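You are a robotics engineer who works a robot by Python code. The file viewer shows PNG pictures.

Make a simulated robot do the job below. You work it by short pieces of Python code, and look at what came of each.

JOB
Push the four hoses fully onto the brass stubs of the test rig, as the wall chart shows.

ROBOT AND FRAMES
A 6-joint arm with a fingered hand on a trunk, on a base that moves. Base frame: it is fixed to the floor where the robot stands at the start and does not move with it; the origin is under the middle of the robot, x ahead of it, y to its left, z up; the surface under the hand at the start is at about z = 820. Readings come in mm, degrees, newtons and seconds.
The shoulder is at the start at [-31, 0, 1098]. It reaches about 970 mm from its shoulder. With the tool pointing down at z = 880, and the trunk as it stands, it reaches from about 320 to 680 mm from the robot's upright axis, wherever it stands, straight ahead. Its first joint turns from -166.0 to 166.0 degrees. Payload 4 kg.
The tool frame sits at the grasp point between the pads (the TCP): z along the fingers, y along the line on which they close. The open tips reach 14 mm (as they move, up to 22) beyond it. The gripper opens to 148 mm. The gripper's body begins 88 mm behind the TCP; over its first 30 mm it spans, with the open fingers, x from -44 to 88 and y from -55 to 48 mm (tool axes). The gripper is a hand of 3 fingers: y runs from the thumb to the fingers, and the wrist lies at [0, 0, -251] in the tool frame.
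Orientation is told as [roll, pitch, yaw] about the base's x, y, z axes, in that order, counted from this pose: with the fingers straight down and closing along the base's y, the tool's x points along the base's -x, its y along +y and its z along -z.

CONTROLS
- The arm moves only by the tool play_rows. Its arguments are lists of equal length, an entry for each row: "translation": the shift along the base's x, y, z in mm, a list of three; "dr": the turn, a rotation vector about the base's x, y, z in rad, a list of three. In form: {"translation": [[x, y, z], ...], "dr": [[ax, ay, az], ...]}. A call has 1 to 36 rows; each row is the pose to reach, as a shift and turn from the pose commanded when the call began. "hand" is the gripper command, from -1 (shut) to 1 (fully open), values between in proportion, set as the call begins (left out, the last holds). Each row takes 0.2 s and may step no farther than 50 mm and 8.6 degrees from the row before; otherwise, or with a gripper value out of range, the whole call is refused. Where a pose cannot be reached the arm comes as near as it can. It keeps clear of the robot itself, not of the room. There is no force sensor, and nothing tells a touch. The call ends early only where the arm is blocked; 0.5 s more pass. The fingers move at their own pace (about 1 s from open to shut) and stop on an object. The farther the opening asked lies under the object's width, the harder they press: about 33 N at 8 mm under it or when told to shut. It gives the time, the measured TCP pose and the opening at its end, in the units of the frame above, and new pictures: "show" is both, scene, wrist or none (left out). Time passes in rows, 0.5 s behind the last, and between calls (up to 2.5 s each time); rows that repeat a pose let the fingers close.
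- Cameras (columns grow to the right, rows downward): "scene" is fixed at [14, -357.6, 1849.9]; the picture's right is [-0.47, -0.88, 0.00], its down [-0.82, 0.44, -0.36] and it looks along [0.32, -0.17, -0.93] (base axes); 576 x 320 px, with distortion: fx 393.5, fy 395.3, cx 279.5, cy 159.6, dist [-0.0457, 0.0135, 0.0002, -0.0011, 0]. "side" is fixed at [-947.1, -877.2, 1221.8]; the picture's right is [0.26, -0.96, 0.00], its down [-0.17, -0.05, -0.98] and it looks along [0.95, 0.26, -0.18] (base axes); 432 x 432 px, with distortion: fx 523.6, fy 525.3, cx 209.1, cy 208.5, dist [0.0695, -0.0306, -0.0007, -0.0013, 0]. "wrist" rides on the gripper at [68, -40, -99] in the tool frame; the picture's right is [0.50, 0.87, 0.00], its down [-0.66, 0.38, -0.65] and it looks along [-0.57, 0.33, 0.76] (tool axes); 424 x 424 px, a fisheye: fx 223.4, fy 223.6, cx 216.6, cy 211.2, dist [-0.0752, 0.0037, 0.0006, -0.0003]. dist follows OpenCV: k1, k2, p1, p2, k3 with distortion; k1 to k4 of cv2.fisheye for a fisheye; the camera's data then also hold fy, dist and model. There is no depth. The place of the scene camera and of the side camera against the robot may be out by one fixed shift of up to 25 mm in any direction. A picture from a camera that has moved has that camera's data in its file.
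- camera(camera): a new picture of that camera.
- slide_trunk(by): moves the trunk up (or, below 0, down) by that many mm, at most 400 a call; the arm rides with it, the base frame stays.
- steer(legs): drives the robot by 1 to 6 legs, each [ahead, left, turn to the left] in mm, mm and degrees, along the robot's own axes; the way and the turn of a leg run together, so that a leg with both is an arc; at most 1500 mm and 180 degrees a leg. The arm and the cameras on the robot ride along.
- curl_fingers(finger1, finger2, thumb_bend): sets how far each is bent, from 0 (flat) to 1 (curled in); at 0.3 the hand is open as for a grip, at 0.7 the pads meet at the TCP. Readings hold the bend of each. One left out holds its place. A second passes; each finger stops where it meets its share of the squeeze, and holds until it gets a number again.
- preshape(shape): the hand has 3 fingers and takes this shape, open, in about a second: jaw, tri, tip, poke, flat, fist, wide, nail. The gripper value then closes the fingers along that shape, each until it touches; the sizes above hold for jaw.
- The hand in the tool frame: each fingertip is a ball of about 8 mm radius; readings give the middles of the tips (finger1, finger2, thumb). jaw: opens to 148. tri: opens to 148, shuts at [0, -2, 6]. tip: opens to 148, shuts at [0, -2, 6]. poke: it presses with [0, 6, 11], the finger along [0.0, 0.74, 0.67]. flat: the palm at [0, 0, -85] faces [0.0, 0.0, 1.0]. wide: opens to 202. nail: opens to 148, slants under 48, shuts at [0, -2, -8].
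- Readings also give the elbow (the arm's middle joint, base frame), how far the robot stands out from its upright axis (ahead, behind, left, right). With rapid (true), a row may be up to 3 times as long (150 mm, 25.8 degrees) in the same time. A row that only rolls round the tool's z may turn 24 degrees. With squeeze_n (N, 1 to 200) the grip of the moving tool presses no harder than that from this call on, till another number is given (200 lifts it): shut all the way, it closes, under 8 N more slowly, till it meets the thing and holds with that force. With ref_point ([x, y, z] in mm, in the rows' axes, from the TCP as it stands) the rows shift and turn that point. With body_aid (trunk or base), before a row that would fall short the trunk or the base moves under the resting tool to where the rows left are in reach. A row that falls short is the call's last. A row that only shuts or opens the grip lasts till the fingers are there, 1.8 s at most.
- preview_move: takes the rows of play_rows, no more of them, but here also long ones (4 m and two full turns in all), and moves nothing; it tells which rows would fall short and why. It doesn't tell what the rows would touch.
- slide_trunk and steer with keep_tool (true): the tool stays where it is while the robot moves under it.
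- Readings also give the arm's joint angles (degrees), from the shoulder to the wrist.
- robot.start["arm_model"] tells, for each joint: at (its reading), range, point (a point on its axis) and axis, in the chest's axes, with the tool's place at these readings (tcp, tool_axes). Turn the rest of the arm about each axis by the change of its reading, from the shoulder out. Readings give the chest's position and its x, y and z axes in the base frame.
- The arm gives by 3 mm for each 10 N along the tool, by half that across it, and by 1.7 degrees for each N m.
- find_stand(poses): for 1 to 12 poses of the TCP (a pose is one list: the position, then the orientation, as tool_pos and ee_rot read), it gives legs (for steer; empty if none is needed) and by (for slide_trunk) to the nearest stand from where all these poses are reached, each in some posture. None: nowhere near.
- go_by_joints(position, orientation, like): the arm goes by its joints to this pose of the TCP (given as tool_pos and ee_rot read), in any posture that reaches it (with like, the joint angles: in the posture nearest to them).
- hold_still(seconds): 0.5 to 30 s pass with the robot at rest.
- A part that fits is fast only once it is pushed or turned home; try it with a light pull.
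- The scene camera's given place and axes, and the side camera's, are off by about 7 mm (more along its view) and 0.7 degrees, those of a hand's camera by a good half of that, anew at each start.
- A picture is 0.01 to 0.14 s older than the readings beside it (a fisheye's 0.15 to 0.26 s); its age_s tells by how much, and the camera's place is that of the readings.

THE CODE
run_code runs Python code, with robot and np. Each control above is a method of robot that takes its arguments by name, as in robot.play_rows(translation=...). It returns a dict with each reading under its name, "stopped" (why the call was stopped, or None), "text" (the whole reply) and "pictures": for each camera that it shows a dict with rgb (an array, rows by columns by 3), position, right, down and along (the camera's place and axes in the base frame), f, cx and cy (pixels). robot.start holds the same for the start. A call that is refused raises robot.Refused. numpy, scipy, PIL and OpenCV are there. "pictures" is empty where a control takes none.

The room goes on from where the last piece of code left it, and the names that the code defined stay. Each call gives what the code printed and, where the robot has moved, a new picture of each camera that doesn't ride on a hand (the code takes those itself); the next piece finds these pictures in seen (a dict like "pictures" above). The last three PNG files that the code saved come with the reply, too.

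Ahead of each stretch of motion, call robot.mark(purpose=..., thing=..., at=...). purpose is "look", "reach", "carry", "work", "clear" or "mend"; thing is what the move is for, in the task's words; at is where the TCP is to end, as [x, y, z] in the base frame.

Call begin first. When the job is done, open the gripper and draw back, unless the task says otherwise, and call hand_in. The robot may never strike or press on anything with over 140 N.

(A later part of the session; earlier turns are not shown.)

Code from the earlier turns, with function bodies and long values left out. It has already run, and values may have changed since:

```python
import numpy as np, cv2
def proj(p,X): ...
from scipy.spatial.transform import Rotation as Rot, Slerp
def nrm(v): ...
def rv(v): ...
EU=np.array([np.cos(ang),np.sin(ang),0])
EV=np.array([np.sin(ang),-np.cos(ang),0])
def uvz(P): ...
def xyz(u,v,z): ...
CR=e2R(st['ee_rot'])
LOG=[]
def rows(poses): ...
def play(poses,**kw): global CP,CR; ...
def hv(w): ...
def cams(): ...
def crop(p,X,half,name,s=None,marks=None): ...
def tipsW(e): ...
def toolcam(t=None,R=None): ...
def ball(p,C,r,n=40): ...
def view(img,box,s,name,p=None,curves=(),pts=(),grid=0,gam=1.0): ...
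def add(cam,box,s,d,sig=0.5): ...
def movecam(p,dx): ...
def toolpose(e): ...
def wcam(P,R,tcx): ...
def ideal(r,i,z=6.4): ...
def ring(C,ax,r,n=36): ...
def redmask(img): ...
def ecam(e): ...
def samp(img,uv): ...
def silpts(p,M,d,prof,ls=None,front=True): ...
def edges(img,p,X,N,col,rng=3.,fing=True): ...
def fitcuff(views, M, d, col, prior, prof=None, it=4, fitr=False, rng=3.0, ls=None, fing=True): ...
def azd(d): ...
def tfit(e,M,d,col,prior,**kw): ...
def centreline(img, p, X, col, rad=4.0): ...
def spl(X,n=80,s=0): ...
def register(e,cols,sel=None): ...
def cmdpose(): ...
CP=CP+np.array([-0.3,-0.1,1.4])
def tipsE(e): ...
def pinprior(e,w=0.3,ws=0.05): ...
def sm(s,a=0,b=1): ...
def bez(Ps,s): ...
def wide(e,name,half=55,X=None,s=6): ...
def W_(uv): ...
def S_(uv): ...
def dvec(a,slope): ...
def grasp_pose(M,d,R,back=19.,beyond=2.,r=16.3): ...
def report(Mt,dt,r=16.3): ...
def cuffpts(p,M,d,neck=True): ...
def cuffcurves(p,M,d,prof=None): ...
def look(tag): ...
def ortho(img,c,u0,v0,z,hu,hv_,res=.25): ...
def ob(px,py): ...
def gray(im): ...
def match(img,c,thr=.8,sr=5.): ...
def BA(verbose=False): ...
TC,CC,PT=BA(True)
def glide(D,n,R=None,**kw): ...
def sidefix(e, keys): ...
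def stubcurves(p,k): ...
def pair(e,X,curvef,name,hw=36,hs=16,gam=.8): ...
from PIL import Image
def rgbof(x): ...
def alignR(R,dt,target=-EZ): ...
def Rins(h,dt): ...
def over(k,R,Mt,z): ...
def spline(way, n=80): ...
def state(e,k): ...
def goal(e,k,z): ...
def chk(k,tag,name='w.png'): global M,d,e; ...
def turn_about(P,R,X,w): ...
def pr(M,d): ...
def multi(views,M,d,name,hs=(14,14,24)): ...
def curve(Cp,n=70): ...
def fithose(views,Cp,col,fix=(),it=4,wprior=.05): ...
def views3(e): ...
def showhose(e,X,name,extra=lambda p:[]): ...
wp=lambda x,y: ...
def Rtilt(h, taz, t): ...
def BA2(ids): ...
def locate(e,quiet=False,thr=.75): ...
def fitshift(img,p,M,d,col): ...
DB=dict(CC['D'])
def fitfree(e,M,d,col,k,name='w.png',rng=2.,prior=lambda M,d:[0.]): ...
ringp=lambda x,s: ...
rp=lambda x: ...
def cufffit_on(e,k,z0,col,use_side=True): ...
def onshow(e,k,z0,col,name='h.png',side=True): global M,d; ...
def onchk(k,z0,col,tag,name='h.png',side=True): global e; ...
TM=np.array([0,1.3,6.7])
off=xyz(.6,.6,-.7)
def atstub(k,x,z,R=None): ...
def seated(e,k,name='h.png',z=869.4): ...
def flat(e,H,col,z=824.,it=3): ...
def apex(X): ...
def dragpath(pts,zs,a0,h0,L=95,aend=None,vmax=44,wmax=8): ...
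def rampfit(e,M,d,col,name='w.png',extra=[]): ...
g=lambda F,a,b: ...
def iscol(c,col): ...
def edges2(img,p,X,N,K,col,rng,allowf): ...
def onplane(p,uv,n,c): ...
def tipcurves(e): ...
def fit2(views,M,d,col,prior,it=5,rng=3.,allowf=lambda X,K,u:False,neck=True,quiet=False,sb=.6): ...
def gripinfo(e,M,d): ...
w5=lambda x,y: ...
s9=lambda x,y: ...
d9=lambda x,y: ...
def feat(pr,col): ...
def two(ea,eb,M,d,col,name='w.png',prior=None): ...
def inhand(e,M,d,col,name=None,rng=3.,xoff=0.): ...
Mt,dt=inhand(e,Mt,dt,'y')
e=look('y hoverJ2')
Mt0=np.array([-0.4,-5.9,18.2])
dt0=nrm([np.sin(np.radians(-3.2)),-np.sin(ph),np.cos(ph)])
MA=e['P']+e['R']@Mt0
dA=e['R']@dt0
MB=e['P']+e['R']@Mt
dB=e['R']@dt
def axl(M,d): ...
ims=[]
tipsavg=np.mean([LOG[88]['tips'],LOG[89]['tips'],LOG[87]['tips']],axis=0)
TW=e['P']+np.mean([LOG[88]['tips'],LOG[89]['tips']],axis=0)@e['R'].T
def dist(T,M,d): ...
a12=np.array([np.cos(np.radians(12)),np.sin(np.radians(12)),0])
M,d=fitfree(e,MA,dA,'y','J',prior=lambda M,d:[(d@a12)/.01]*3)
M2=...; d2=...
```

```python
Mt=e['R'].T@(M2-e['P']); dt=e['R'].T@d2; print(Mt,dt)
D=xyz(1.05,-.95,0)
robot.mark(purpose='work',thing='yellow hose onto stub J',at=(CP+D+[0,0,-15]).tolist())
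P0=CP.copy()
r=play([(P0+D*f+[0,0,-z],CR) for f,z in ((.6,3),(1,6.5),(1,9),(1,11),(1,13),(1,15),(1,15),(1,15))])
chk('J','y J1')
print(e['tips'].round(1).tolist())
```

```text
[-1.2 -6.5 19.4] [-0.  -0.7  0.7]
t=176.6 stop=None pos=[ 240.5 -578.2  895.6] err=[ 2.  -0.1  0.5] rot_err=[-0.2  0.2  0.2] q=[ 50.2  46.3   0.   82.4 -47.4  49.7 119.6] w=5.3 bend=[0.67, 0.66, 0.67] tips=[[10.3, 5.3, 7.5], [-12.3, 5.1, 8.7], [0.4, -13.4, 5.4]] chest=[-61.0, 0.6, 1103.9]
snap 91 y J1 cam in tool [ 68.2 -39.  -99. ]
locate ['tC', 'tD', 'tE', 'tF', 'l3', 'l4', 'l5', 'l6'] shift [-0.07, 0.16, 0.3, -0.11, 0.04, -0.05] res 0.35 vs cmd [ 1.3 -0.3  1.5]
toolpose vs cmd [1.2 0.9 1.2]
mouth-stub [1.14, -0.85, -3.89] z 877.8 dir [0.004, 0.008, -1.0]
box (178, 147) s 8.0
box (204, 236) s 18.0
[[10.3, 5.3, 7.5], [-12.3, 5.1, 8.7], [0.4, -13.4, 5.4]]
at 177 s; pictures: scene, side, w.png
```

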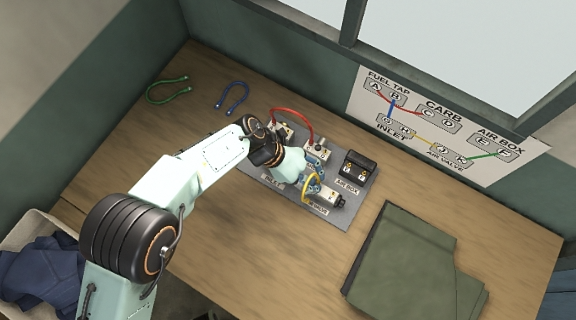

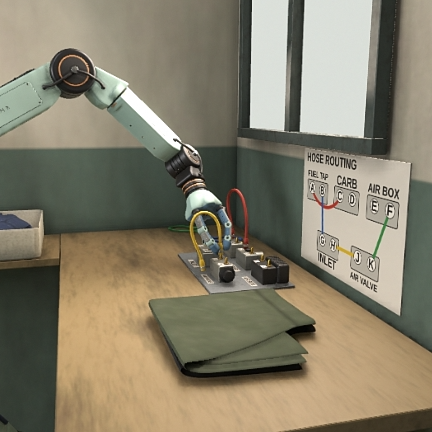

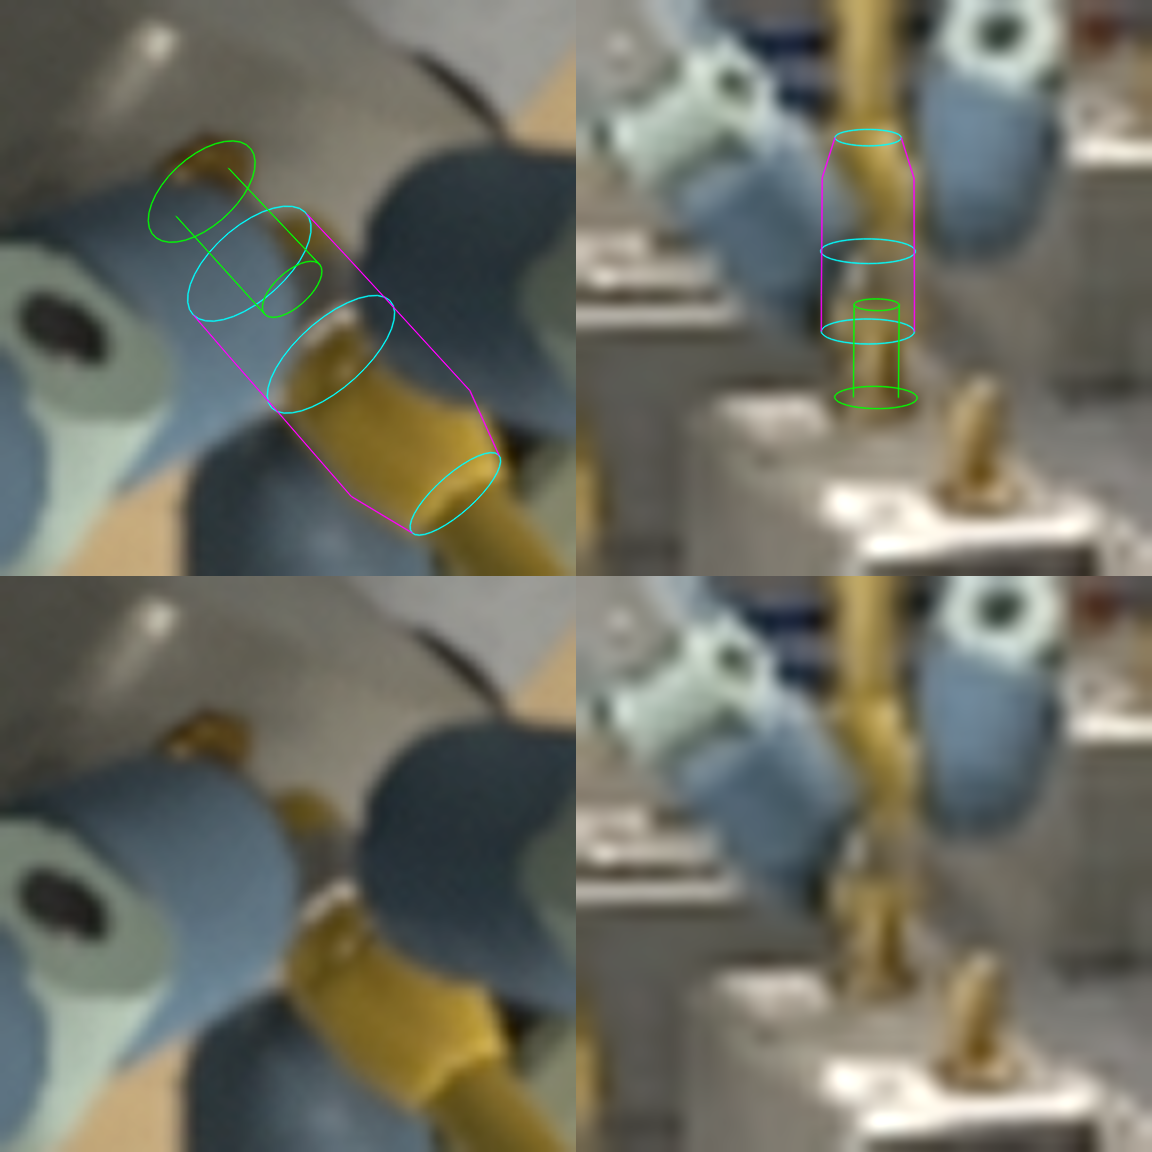

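```python
for i,l in enumerate(LOG[:76]):
    if 'CR' in l and i>38:
        z=l['CR'][:,2]; print(i,l['tag'],uvz(l['CP']).round(1).tolist(),'tilt %.0f az %.0f'%(np.degrees(np.arccos(-z[2])),np.degrees(np.arctan2(-z[1],-z[0]))), 'y az %.0f'%np.degrees(np.arctan2(l['CR'][1,1],l['CR'][0,1])), l['tips'].round(0).tolist())
P0=CP.copy(); D=xyz(-.9,.7,0)
r=play([(P0+D*f+[0,0,-z],CR) for f,z in ((.7,2),(1,4),(1,5),(1,5),(1,5))])
chk('J','y J2')
```

```text
39 hoverC [-31.6, 704.2, 912.9] tilt 29 az 137 y az -64 [[11.0, 3.0, 8.0], [-11.0, 5.0, 9.0], [0.0, -12.0, 5.0]]
40 hoverC2 [-31.6, 704.2, 912.9] tilt 29 az 137 y az -64 [[11.0, 3.0, 8.0], [-11.0, 5.0, 9.0], [0.0, -12.0, 5.0]]
41 nearC [-34.9, 706.4, 905.2] tilt 29 az 137 y az -64 [[11.0, 3.0, 8.0], [-11.0, 5.0, 9.0], [0.0, -12.0, 5.0]]
42 nearC2 [-34.9, 706.4, 905.2] tilt 29 az 137 y az -64 [[11.0, 3.0, 8.0], [-11.0, 5.0, 9.0], [0.0, -12.0, 5.0]]
43 nearC3 [-32.7, 706.3, 903.8] tilt 29 az 137 y az -64 [[11.0, 3.0, 8.0], [-11.0, 5.0, 9.0], [0.0, -12.0, 5.0]]
44 onC1 [-30.7, 705.7, 899.3] tilt 29 az 137 y az -64 [[12.0, 2.0, 9.0], [-10.0, 6.0, 8.0], [0.0, -12.0, 5.0]]
45 nearC4 [-32.7, 706.1, 903.8] tilt 29 az 137 y az -64 [[12.0, 2.0, 9.0], [-10.0, 6.0, 10.0], [0.0, -12.0, 5.0]]
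46 onC2 [-33.1, 705.9, 897.7] tilt 31 az 141 y az -65 [[12.0, 2.0, 9.0], [-10.0, 6.0, 10.0], [0.0, -12.0, 5.0]]
47 onC3 [-33.1, 705.9, 887.7] tilt 31 az 141 y az -65 [[12.0, 2.0, 9.0], [-9.0, 6.0, 9.0], [0.0, -12.0, 5.0]]
48 regripC [-33.1, 705.9, 906.7] tilt 31 az 141 y az -65 [[9.0, 6.0, 7.0], [-10.0, 5.0, 7.0], [0.0, -8.0, 6.0]]
49 pushC [-33.1, 705.9, 893.7] tilt 31 az 141 y az -65 [[10.0, 8.0, 7.0], [-9.0, 7.0, 7.0], [1.0, -6.0, 6.0]]
50 pushC2 [-30.6, 705.4, 890.7] tilt 31 az 141 y az -65 [[10.0, 8.0, 7.0], [-9.0, 7.0, 7.0], [1.0, -6.0, 6.0]]
51 pushC3 [-30.6, 705.4, 887.7] tilt 31 az 141 y az -65 [[10.0, 8.0, 7.0], [-9.0, 8.0, 8.0], [-0.0, -5.0, 5.0]]
52 pullC [-31.6, 704.6, 900.5] tilt 31 az 141 y az -65 [[11.0, 7.0, 6.0], [-10.0, 6.0, 7.0], [0.0, -6.0, 6.0]]
53 pullC2 [-31.6, 704.6, 903.0] tilt 31 az 141 y az -65 [[11.0, 6.0, 7.0], [-10.0, 6.0, 7.0], [0.0, -7.0, 5.0]]
54 red2 [128.0, 650.0, 925.0] tilt 20 az 110 y az -70 [[18.0, 11.0, 6.0], [-19.0, 10.0, 6.0], [-0.0, -21.0, 6.0]]
55 red2pre [139.9, 700.4, 891.9] tilt 20 az 75 y az -140 [[17.0, 10.0, 6.0], [-17.0, 10.0, 5.0], [-0.0, -20.0, 7.0]]
56 red2grip [107.0, 700.1, 890.4] tilt 20 az 75 y az -140 [[8.0, 5.0, 8.0], [-11.0, 4.0, 8.0], [1.0, -5.0, 6.0]]
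57 red2hover [87.9, 708.3, 963.1] tilt 20 az 75 y az -140 [[8.0, 5.0, 8.0], [-11.0, 4.0, 8.0], [1.0, -5.0, 6.0]]
58 red2hover2 [95.8, 699.3, 962.5] tilt 38 az 67 y az -122 [[7.0, 5.0, 8.0], [-10.0, 4.0, 7.0], [-0.0, -4.0, 7.0]]
59 red2near [91.6, 695.8, 954.0] tilt 38 az 67 y az -122 [[7.0, 5.0, 8.0], [-10.0, 4.0, 7.0], [-0.0, -4.0, 7.0]]
60 red2on [95.1, 696.3, 944.5] tilt 38 az 67 y az -122 [[7.0, 5.0, 8.0], [-10.0, 4.0, 7.0], [-0.0, -4.0, 7.0]]
61 red2on2 [107.1, 696.8, 938.5] tilt 38 az 67 y az -122 [[7.0, 5.0, 8.0], [-10.0, 4.0, 7.0], [0.0, -4.0, 7.0]]
62 red2slide [85.7, 708.7, 911.0] tilt 19 az 82 y az -134 [[12.0, 7.0, 6.0], [-12.0, 7.0, 5.0], [0.0, -13.0, 6.0]]
63 red2upright [88.3, 708.5, 911.7] tilt 19 az 82 y az -134 [[9.0, 4.0, 4.0], [-9.0, 5.0, 4.0], [-0.0, -9.0, 5.0]]
64 A_grip [87.1, 708.6, 907.8] tilt 19 az 82 y az -134 [[8.0, 5.0, 6.0], [-11.0, 5.0, 6.0], [0.0, -9.0, 6.0]]
65 A_push [87.6, 709.4, 888.8] tilt 19 az 82 y az -134 [[8.0, 6.0, 6.0], [-10.0, 8.0, 5.0], [-0.0, -8.0, 5.0]]
66 A_pull [87.6, 709.1, 904.1] tilt 19 az 82 y az -134 [[8.0, 3.0, 7.0], [-10.0, 6.0, 6.0], [0.0, -9.0, 6.0]]
code153:3: RuntimeWarning: invalid value encountered in arccos
  z=l['CR'][:,2]; print(i,l['tag'],uvz(l['CP']).round(1).tolist(),'tilt %.0f az %.0f'%(np.degrees(np.arccos(-z[2])),np.degrees(np.arctan2(-z[1],-z[0]))), 'y az %.0f'%np.degrees(np.arctan2(l['CR'][1,1],l['CR'][0,1])), l['tips'].round(0).tolist())
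67 y hover [303.2, 539.1, 862.0] tilt nan az -101 y az -102 [[69.0, 40.0, 6.0], [-69.0, 41.0, 6.0], [0.0, -81.0, 6.0]]
68 y down [309.0, 531.9, 822.0] tilt 0 az 53 y az -164 [[19.0, 11.0, -9.0], [-19.0, 11.0, -8.0], [-0.0, -23.0, -8.0]]
69 y lift [309.0, 531.9, 850.0] tilt 0 az 53 y az -164 [[10.0, 5.0, -8.0], [-8.0, 5.0, -6.0], [-0.0, -8.0, -7.0]]
70 y over cloth [-354.0, 475.0, 866.0] tilt 0 az -180 y az -30 [[10.0, 5.0, -8.0], [-8.0, 5.0, -6.0], [-0.0, -8.0, -7.0]]
71 y ramp [-353.0, 475.0, 881.0] tilt 0 az -180 y az -30 [[67.0, 39.0, 7.0], [-66.0, 38.0, 8.0], [0.0, -79.0, 8.0]]
72 y pre [-253.4, 495.9, 876.0] tilt 11 az -155 y az -155 [[19.0, 11.0, 6.0], [-19.0, 12.0, 5.0], [-0.0, -22.0, 6.0]]
73 y at [-248.1, 495.1, 838.9] tilt 10 az -151 y az -151 [[17.0, 8.0, 6.0], [-17.0, 9.0, 6.0], [0.0, -18.0, 6.0]]
74 y grip [-249.9, 495.1, 838.1] tilt 10 az -151 y az -151 [[12.0, 6.0, 5.0], [-12.0, 6.0, 5.0], [1.0, -13.0, 6.0]]
75 y lift2 [-237.9, 495.1, 888.1] tilt 10 az -151 y az -151 [[8.0, 2.0, 5.0], [-10.0, -1.0, 4.0], [-1.0, -2.0, 0.0]]
t=178.5 stop=None pos=[ 238.6 -579.4  892.7] err=[ 0.5 -0.2  2.6] rot_err=[-0.3  0.2  0.2] q=[ 50.3  46.8   0.   82.4 -47.7  49.4 120. ] w=5.5 bend=[0.67, 0.66, 0.67] tips=[[10.3, 5.3, 7.5], [-12.3, 5.1, 8.7], [0.4, -13.4, 5.4]] chest=[-61.0, 0.8, 1103.9]
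snap 92 y J2 cam in tool [ 67.5 -39.2 -99.7]
locate ['tC', 'tD', 'tE', 'tF', 'l3', 'l4', 'l5', 'l6'] shift [0.63, -0.25, 0.09, -0.16, 0.07, -0.04] res 0.47 vs cmd [ 0.6 -0.7  2.8]
toolpose vs cmd [ 0.2 -0.2  2.7]
mouth-stub [-0.39, -0.51, -7.54] z 874.1 dir [0.004, 0.009, -1.0]
box (180, 151) s 8.0
box (204, 236) s 18.0
at 179 s; pictures: scene, side, w.png
```

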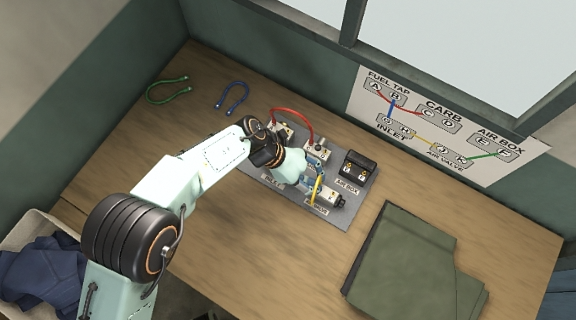

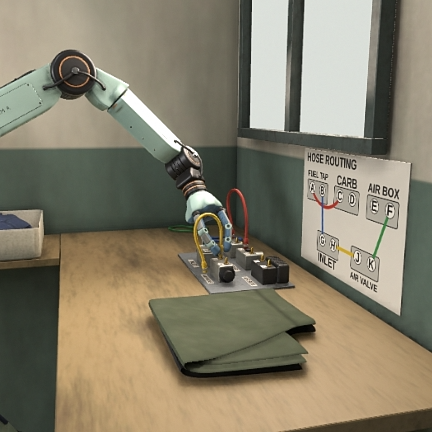

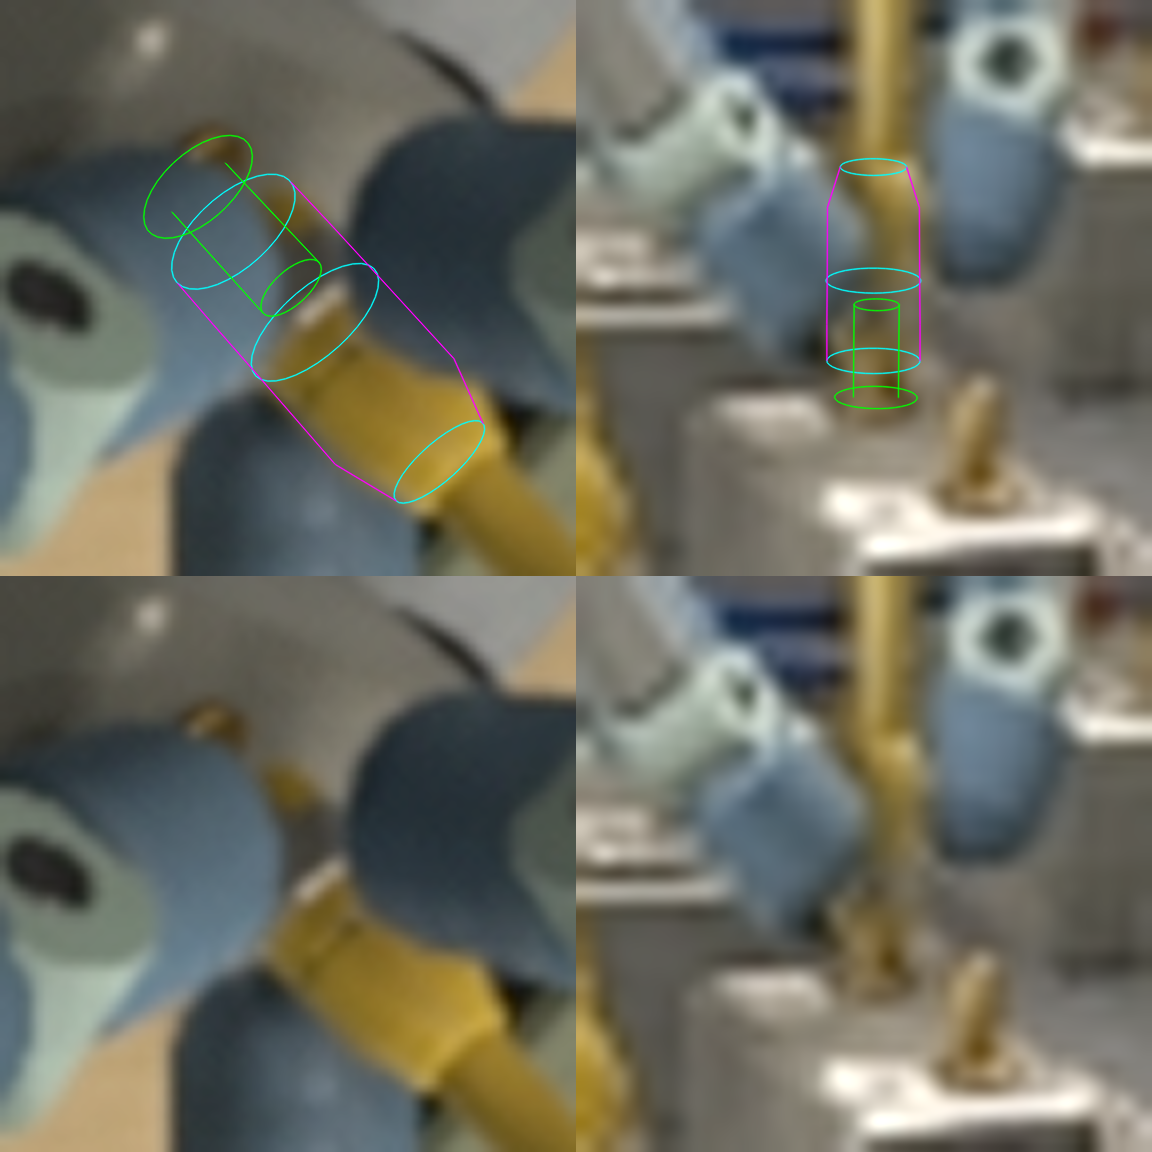

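```python
print(TM,off,hv(13),[(uvz(t)-uvz(PT['J'])*[1,1,0]).round(1).tolist() for t in e['P']+e['tips']@e['R'].T])
zt=CR[:,2]; tilt=np.degrees(np.arccos(-zt[2])); axis=nrm(np.cross(zt,[0,0,-1.])); print(tilt)
RJ2=rv(axis*np.radians(tilt-26))@CR
print(np.degrees(np.arccos(-RJ2[2,2])))
Pe=atstub('J',(0,-.2),902.3,RJ2); print(uvz(Pe),uvz(CP))
c0=CP+CR@TM; c1=Pe+RJ2@TM; print(uvz(c0),uvz(c1))
poses=[(CP+[0,0,1.5],CR)]
v=Rot.from_matrix(RJ2@CR.T).as_rotvec()
for k in range(1,5):
    f=sm(k/4); R=rv(v*f)@CR; c=c0+[0,0,1.5]+(c1-c0-[0,0,1.5])*f; poses.append((c-R@TM,R))
t,dd=rows(poses); print(robot.preview_move(translation=t,dr=dd)['text'])
```

```text
[0.  1.3 6.7] [ 0.8 -0.2 -0.7] -0.8243243243243243 [[1.3, 9.9, 891.5], [-4.8, -11.7, 889.1], [14.0, -2.8, 880.1]]
41.29016994996277
26.000000000000007
[-97.5 619.8 907.1] [-95.2 618.9 890.1]
[-100.4  620.4  886. ] [-101.5  620.9  901.6]
every row is in reach
fingertips at the last pose, as now bent (base frame): [[239.0, -595.0, 902.0], [223.0, -578.0, 901.0], [244.0, -575.0, 897.0]]
at 179 s; pictures: scene, side
```

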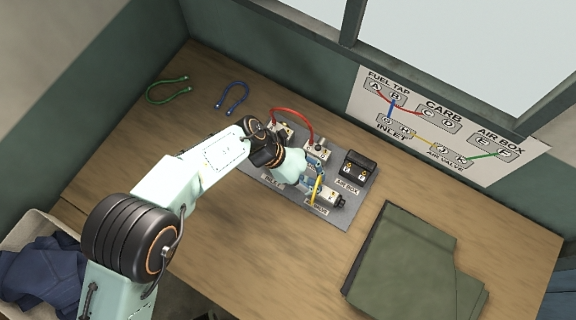

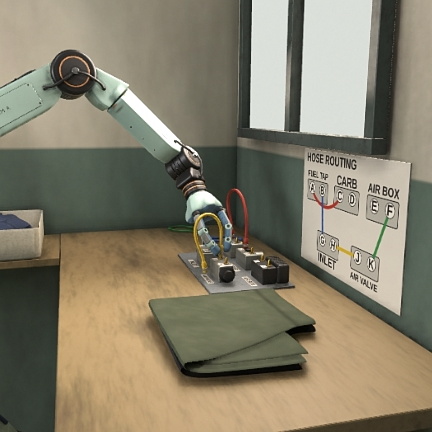

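```python
Pe=atstub('J',(-.7,-.8),902.0,RJ2); c1=Pe+RJ2@TM
poses=[(CP+[0,0,1.5],CR)]
for k in range(1,5):
    f=sm(k/4); R=rv(v*f)@CR; c=c0+[0,0,1.5]+(c1-c0-[0,0,1.5])*f; poses.append((c-R@TM,R))
r=play(poses,hand=hv(13),squeeze_n=200)
r=play([(CP,CR)]*2,hand=-1)
e=look('y Jregrip'); locate(e); seated(e,'J',z=876)
```

```text
t=180.6 stop=None pos=[ 236.2 -580.9  907.5] err=[0.5 0.  0.7] rot_err=[ 0.1 -0.2  0.1] q=[ 56.5  44.    0.   78.8 -23.9  48.   95.8] w=13.6 bend=[0.66, 0.66, 0.66] tips=[[14.4, 7.6, 6.1], [-13.7, 6.5, 6.5], [-1.3, -13.5, 6.7]] chest=[-59.5, 0.1, 1102.4]
t=181.5 stop=None pos=[ 237.4 -581.9  908.9] err=[ 1.7 -1.   2.1] rot_err=[ 0.  -0.1  0. ] q=[ 56.5  43.9   0.   78.8 -24.   48.1  95.8] w=0.0 bend=[0.68, 0.68, 0.7] tips=[[8.6, 5.3, 7.0], [-10.2, 5.2, 7.2], [-0.6, -7.8, 5.7]] chest=[-59.4, 0.4, 1102.5]
snap 93 y Jregrip cam in tool [  67.4  -37.7 -100.4]
locate ['tC', 'tD', 'tE', 'tF', 'tH', 'l3', 'l4', 'l5', 'l6'] shift [0.1, 0.48, -0.06, -0.19, 0.13, -0.01] res 0.24 vs cmd [1.1 0.  2.8]
toolpose vs cmd [0.8 1.5 2.9] tips-stub [[-0.7, 9.0, 906.0], [-5.0, -9.2, 905.0], [9.3, -2.6, 901.0]]
at 182 s; pictures: scene, side, h.png
```

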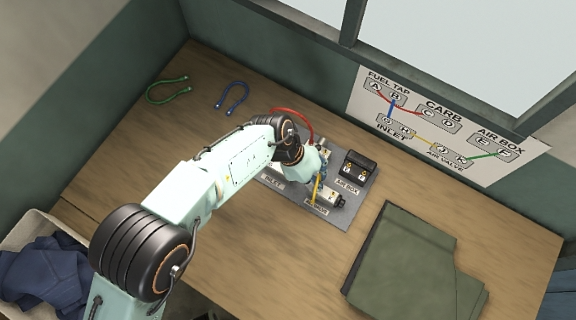

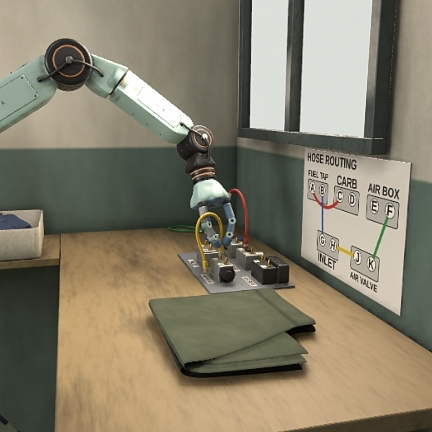

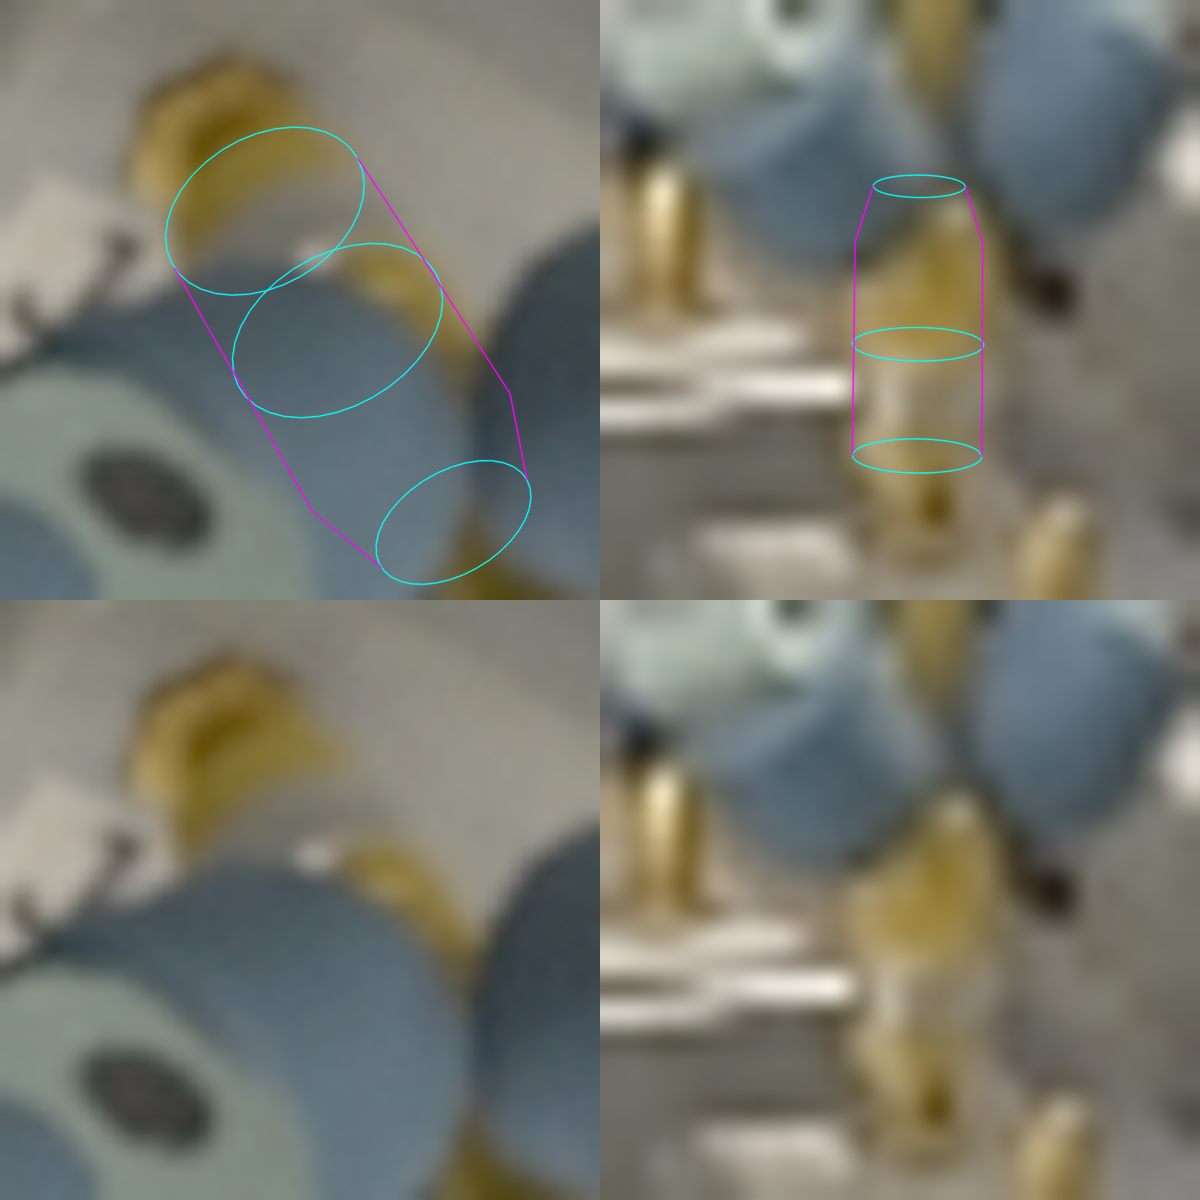

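```python
P0=CP.copy(); D=xyz(-1.5,.3,0)
r=play([(P0+D*min(1,z/13)+[0,0,-z],CR) for z in (3,8,13,17,19,19,19)])
e=look('y Jpush'); locate(e); seated(e,'J')
```

```text
t=183.2 stop=None pos=[ 238.  -581.1  899.5] err=[ 3.4  0.9 11.7] rot_err=[-0.5 -0.1  0.1] q=[ 56.2  44.8   0.   79.1 -24.9  46.8  97.1] w=1.0 bend=[0.68, 0.68, 0.71] tips=[[10.1, 5.4, 7.0], [-9.0, 6.3, 7.4], [0.0, -5.0, 4.9]] chest=[-60.6, 2.0, 1104.2]
snap 94 y Jpush cam in tool [  68.   -40.  -100.6]
locate ['tC', 'tD', 'tE', 'tF', 'tH', 'l3', 'l4', 'l5', 'l6'] shift [-0.52, 0.25, -0.46, -0.2, 0.17, 0.01] res 0.26 vs cmd [ 3.6 -0.8 12.3]
toolpose vs cmd [ 3.9  0.8 12.7] tips-stub [[0.6, 10.0, 896.6], [-4.8, -8.3, 895.8], [8.3, -2.1, 893.4]]
at 183 s; pictures: scene, side, h.png
```

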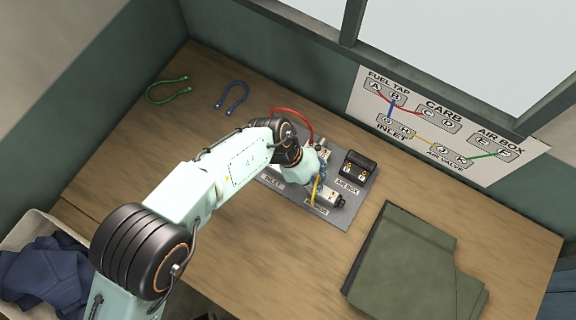

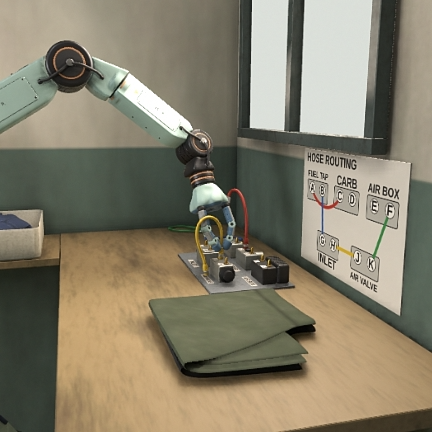

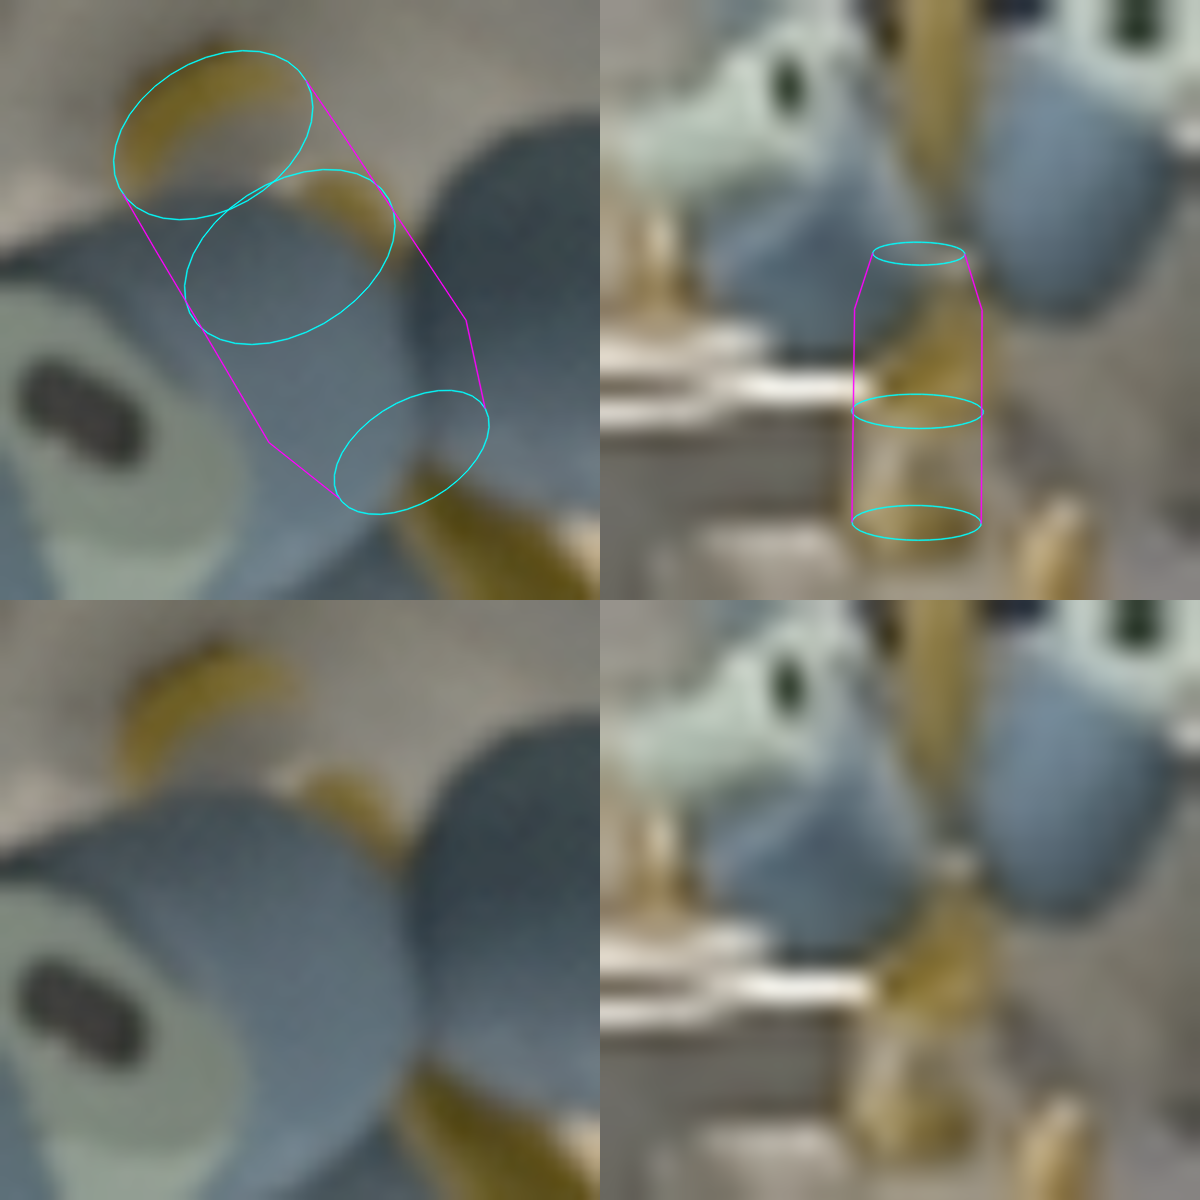

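```python
P0=CP.copy(); D=xyz(1.3,-.2,0)
r=play([(P0+D*min(1,z/13)+[0,0,z],CR) for z in (6,12,15.3,15.3,15.3)])
e=look('y Jpull'); locate(e); seated(e,'J')
wide(e,'wd.png',45,PT['J']+[0,0,20],7)
Image.fromarray(e['p']['rgb']).resize((1060,1060),Image.BICUBIC).save('full.png')
```

```text
t=184.3 stop=None pos=[ 237.3 -580.   904. ] err=[1.7 1.1 0.9] rot_err=[ 0.  -0.1  0.1] q=[ 56.4  44.2   0.   79.3 -24.2  47.3  96.3] w=0.0 bend=[0.68, 0.68, 0.7] tips=[[9.6, 3.7, 6.7], [-8.3, 3.6, 6.7], [-0.1, -6.1, 5.4]] chest=[-60.0, 0.4, 1102.8]
snap 95 y Jpull cam in tool [ 67.2 -38.3 -99.4]
locate ['tC', 'tD', 'tE', 'tF', 'tH', 'l3', 'l4', 'l5', 'l6'] shift [-0.12, -0.15, -0.22, -0.23, 0.16, -0.02] res 0.27 vs cmd [ 1.5 -1.3  0.7]
toolpose vs cmd [ 1.7 -0.3  1. ] tips-stub [[1.3, 8.4, 899.8], [-2.7, -9.0, 899.0], [8.2, -3.1, 896.3]]
S box (273, 137) s 7
D box (175, 199) s 7
at 184 s; pictures: scene, side, h.png, wd.png, full.png
```

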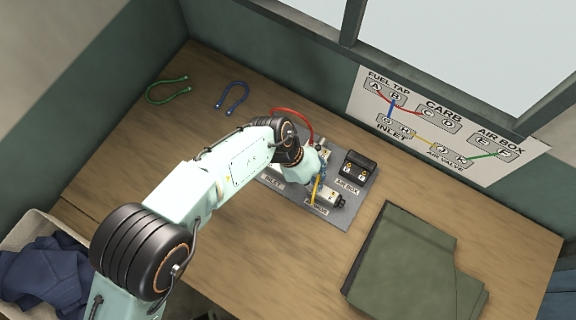

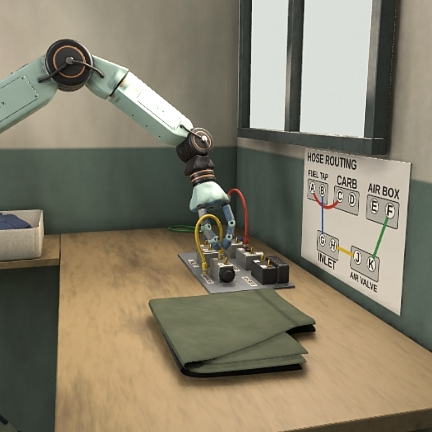

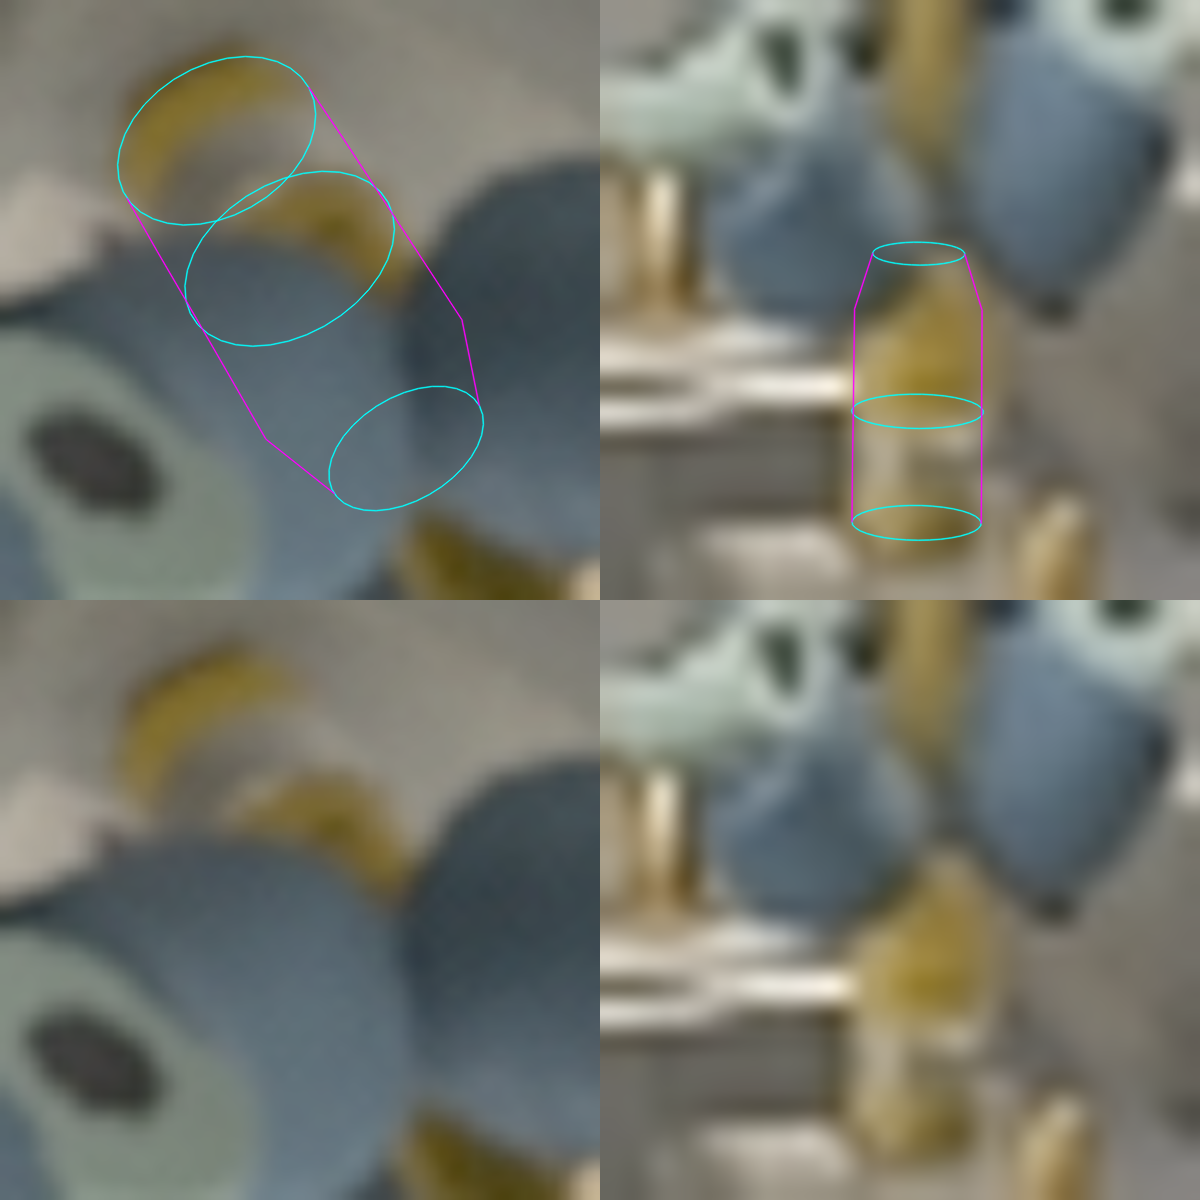

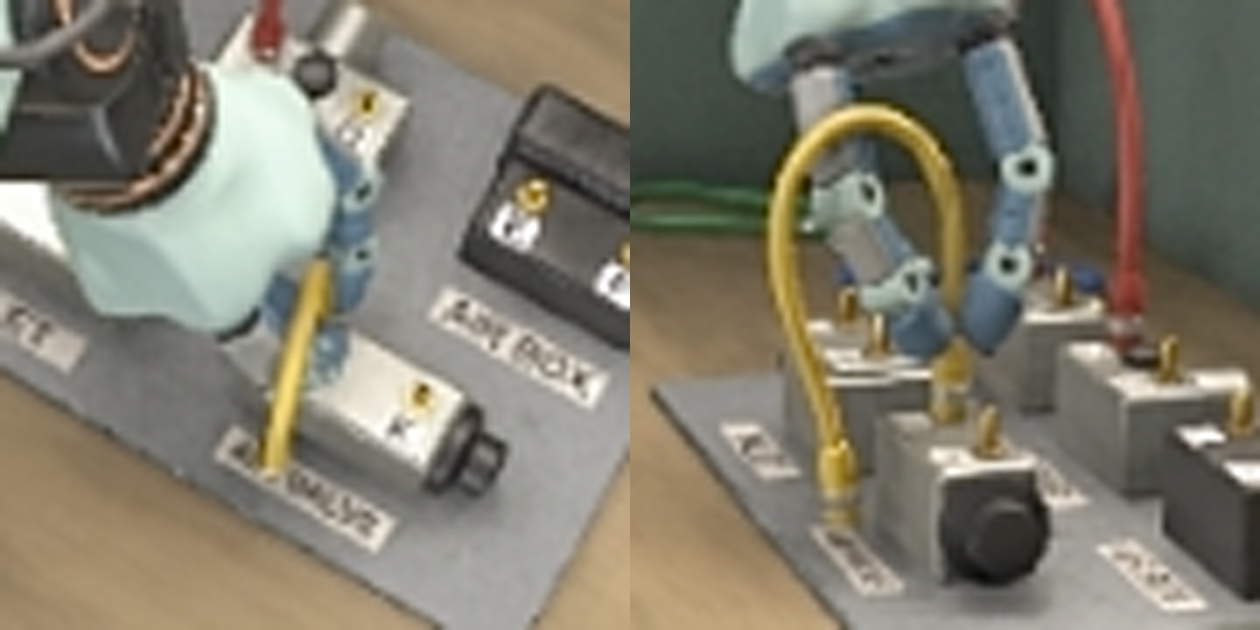

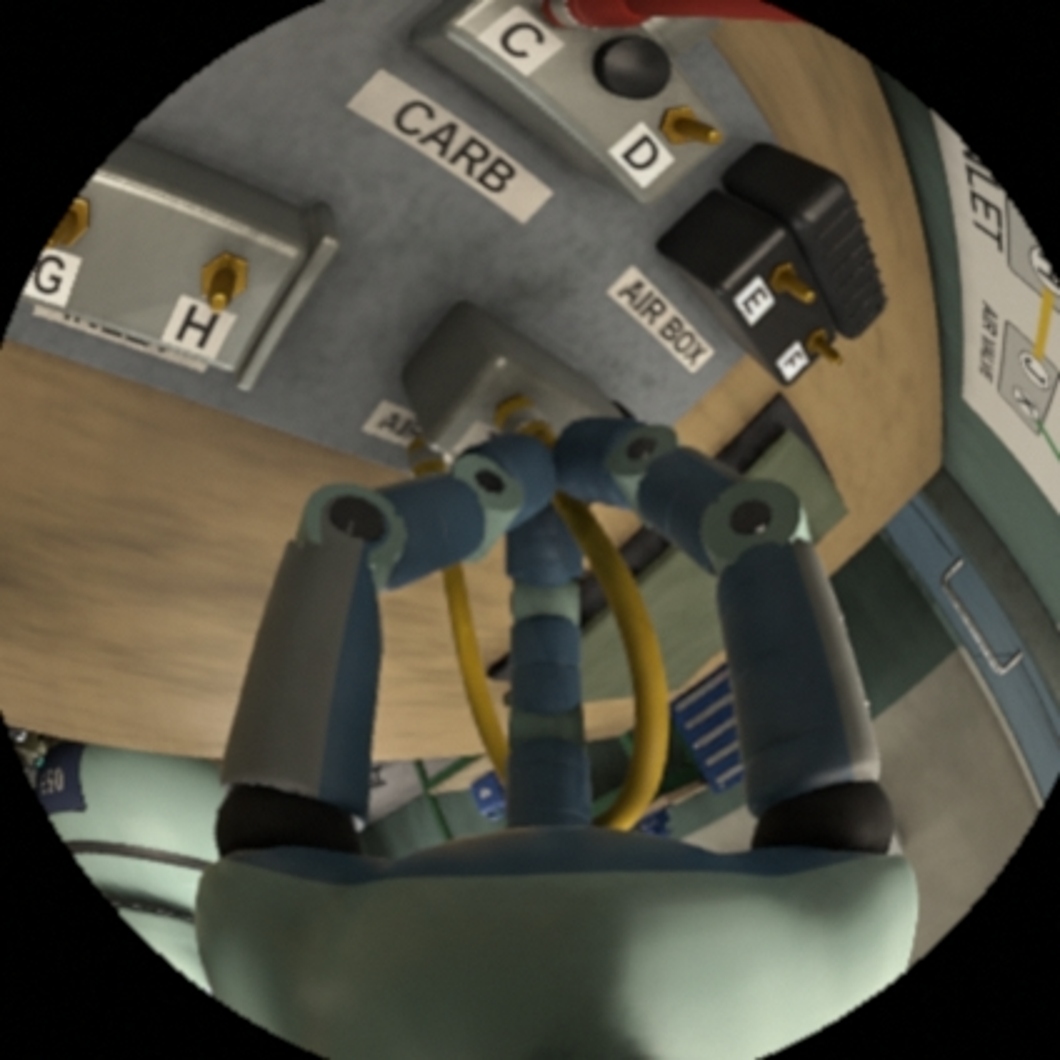

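```python
Cp=[xyz(-102,620.5,905),xyz(-102,621,935),xyz(-103,610,965),xyz(-104,588,975),xyz(-105,565,958),xyz(-106,558,925),xyz(-106,568,890),xyz(-106,578,866)]
Cp,Xy=fithose(views3(e),Cp,'y'); print([uvz(c).round(0).tolist() for c in Cp])
showhose(e,Xy,'w.png')
Mf=xyz(-106,580,836); df=nrm(Xy[-1]-Xy[-4])
Mf,df,E=fit2([(e['p']['rgb'],e['cam']),(e['D']['rgb'],DB)],Xy[-1]+30*np.array([0,0,-1.]),[0,0,-1.],'y',lambda M,d:list((M-d*30-Xy[-1])/1.5),rng=3.)
print(uvz(Mf),df@EU,df@EV)
pair(e,Mf-df*13,lambda p:cuffcurves(p,Mf,df),'h.png')
```

```text
hose fit [25, 41, 28] rms 1.34 length 195
[[-105.0, 618.0, 904.0], [-100.0, 621.0, 935.0], [-102.0, 605.0, 968.0], [-103.0, 592.0, 977.0], [-117.0, 571.0, 979.0], [-112.0, 560.0, 955.0], [-112.0, 563.0, 906.0], [-112.0, 563.0, 906.0]]
box (287, 163) s 11.11
box (178, 199) s 10.00
box (140, 190) s 3.66
fit2: [{'sil': 16, 'neck': 6, 'mouth': 0, 'b1': 0, 'b2': 5}, {'sil': 32, 'neck': 6, 'mouth': 8, 'b1': 0, 'b2': 11}] bias [-2.2 -0.6] rms 0.41
[-106.5  575.2  874.9] 0.2424196421959263 0.34909261879722997
box (143, 194) s 8.0
box (185, 237) s 18.0
at 184 s; pictures: w.png, h.png
```

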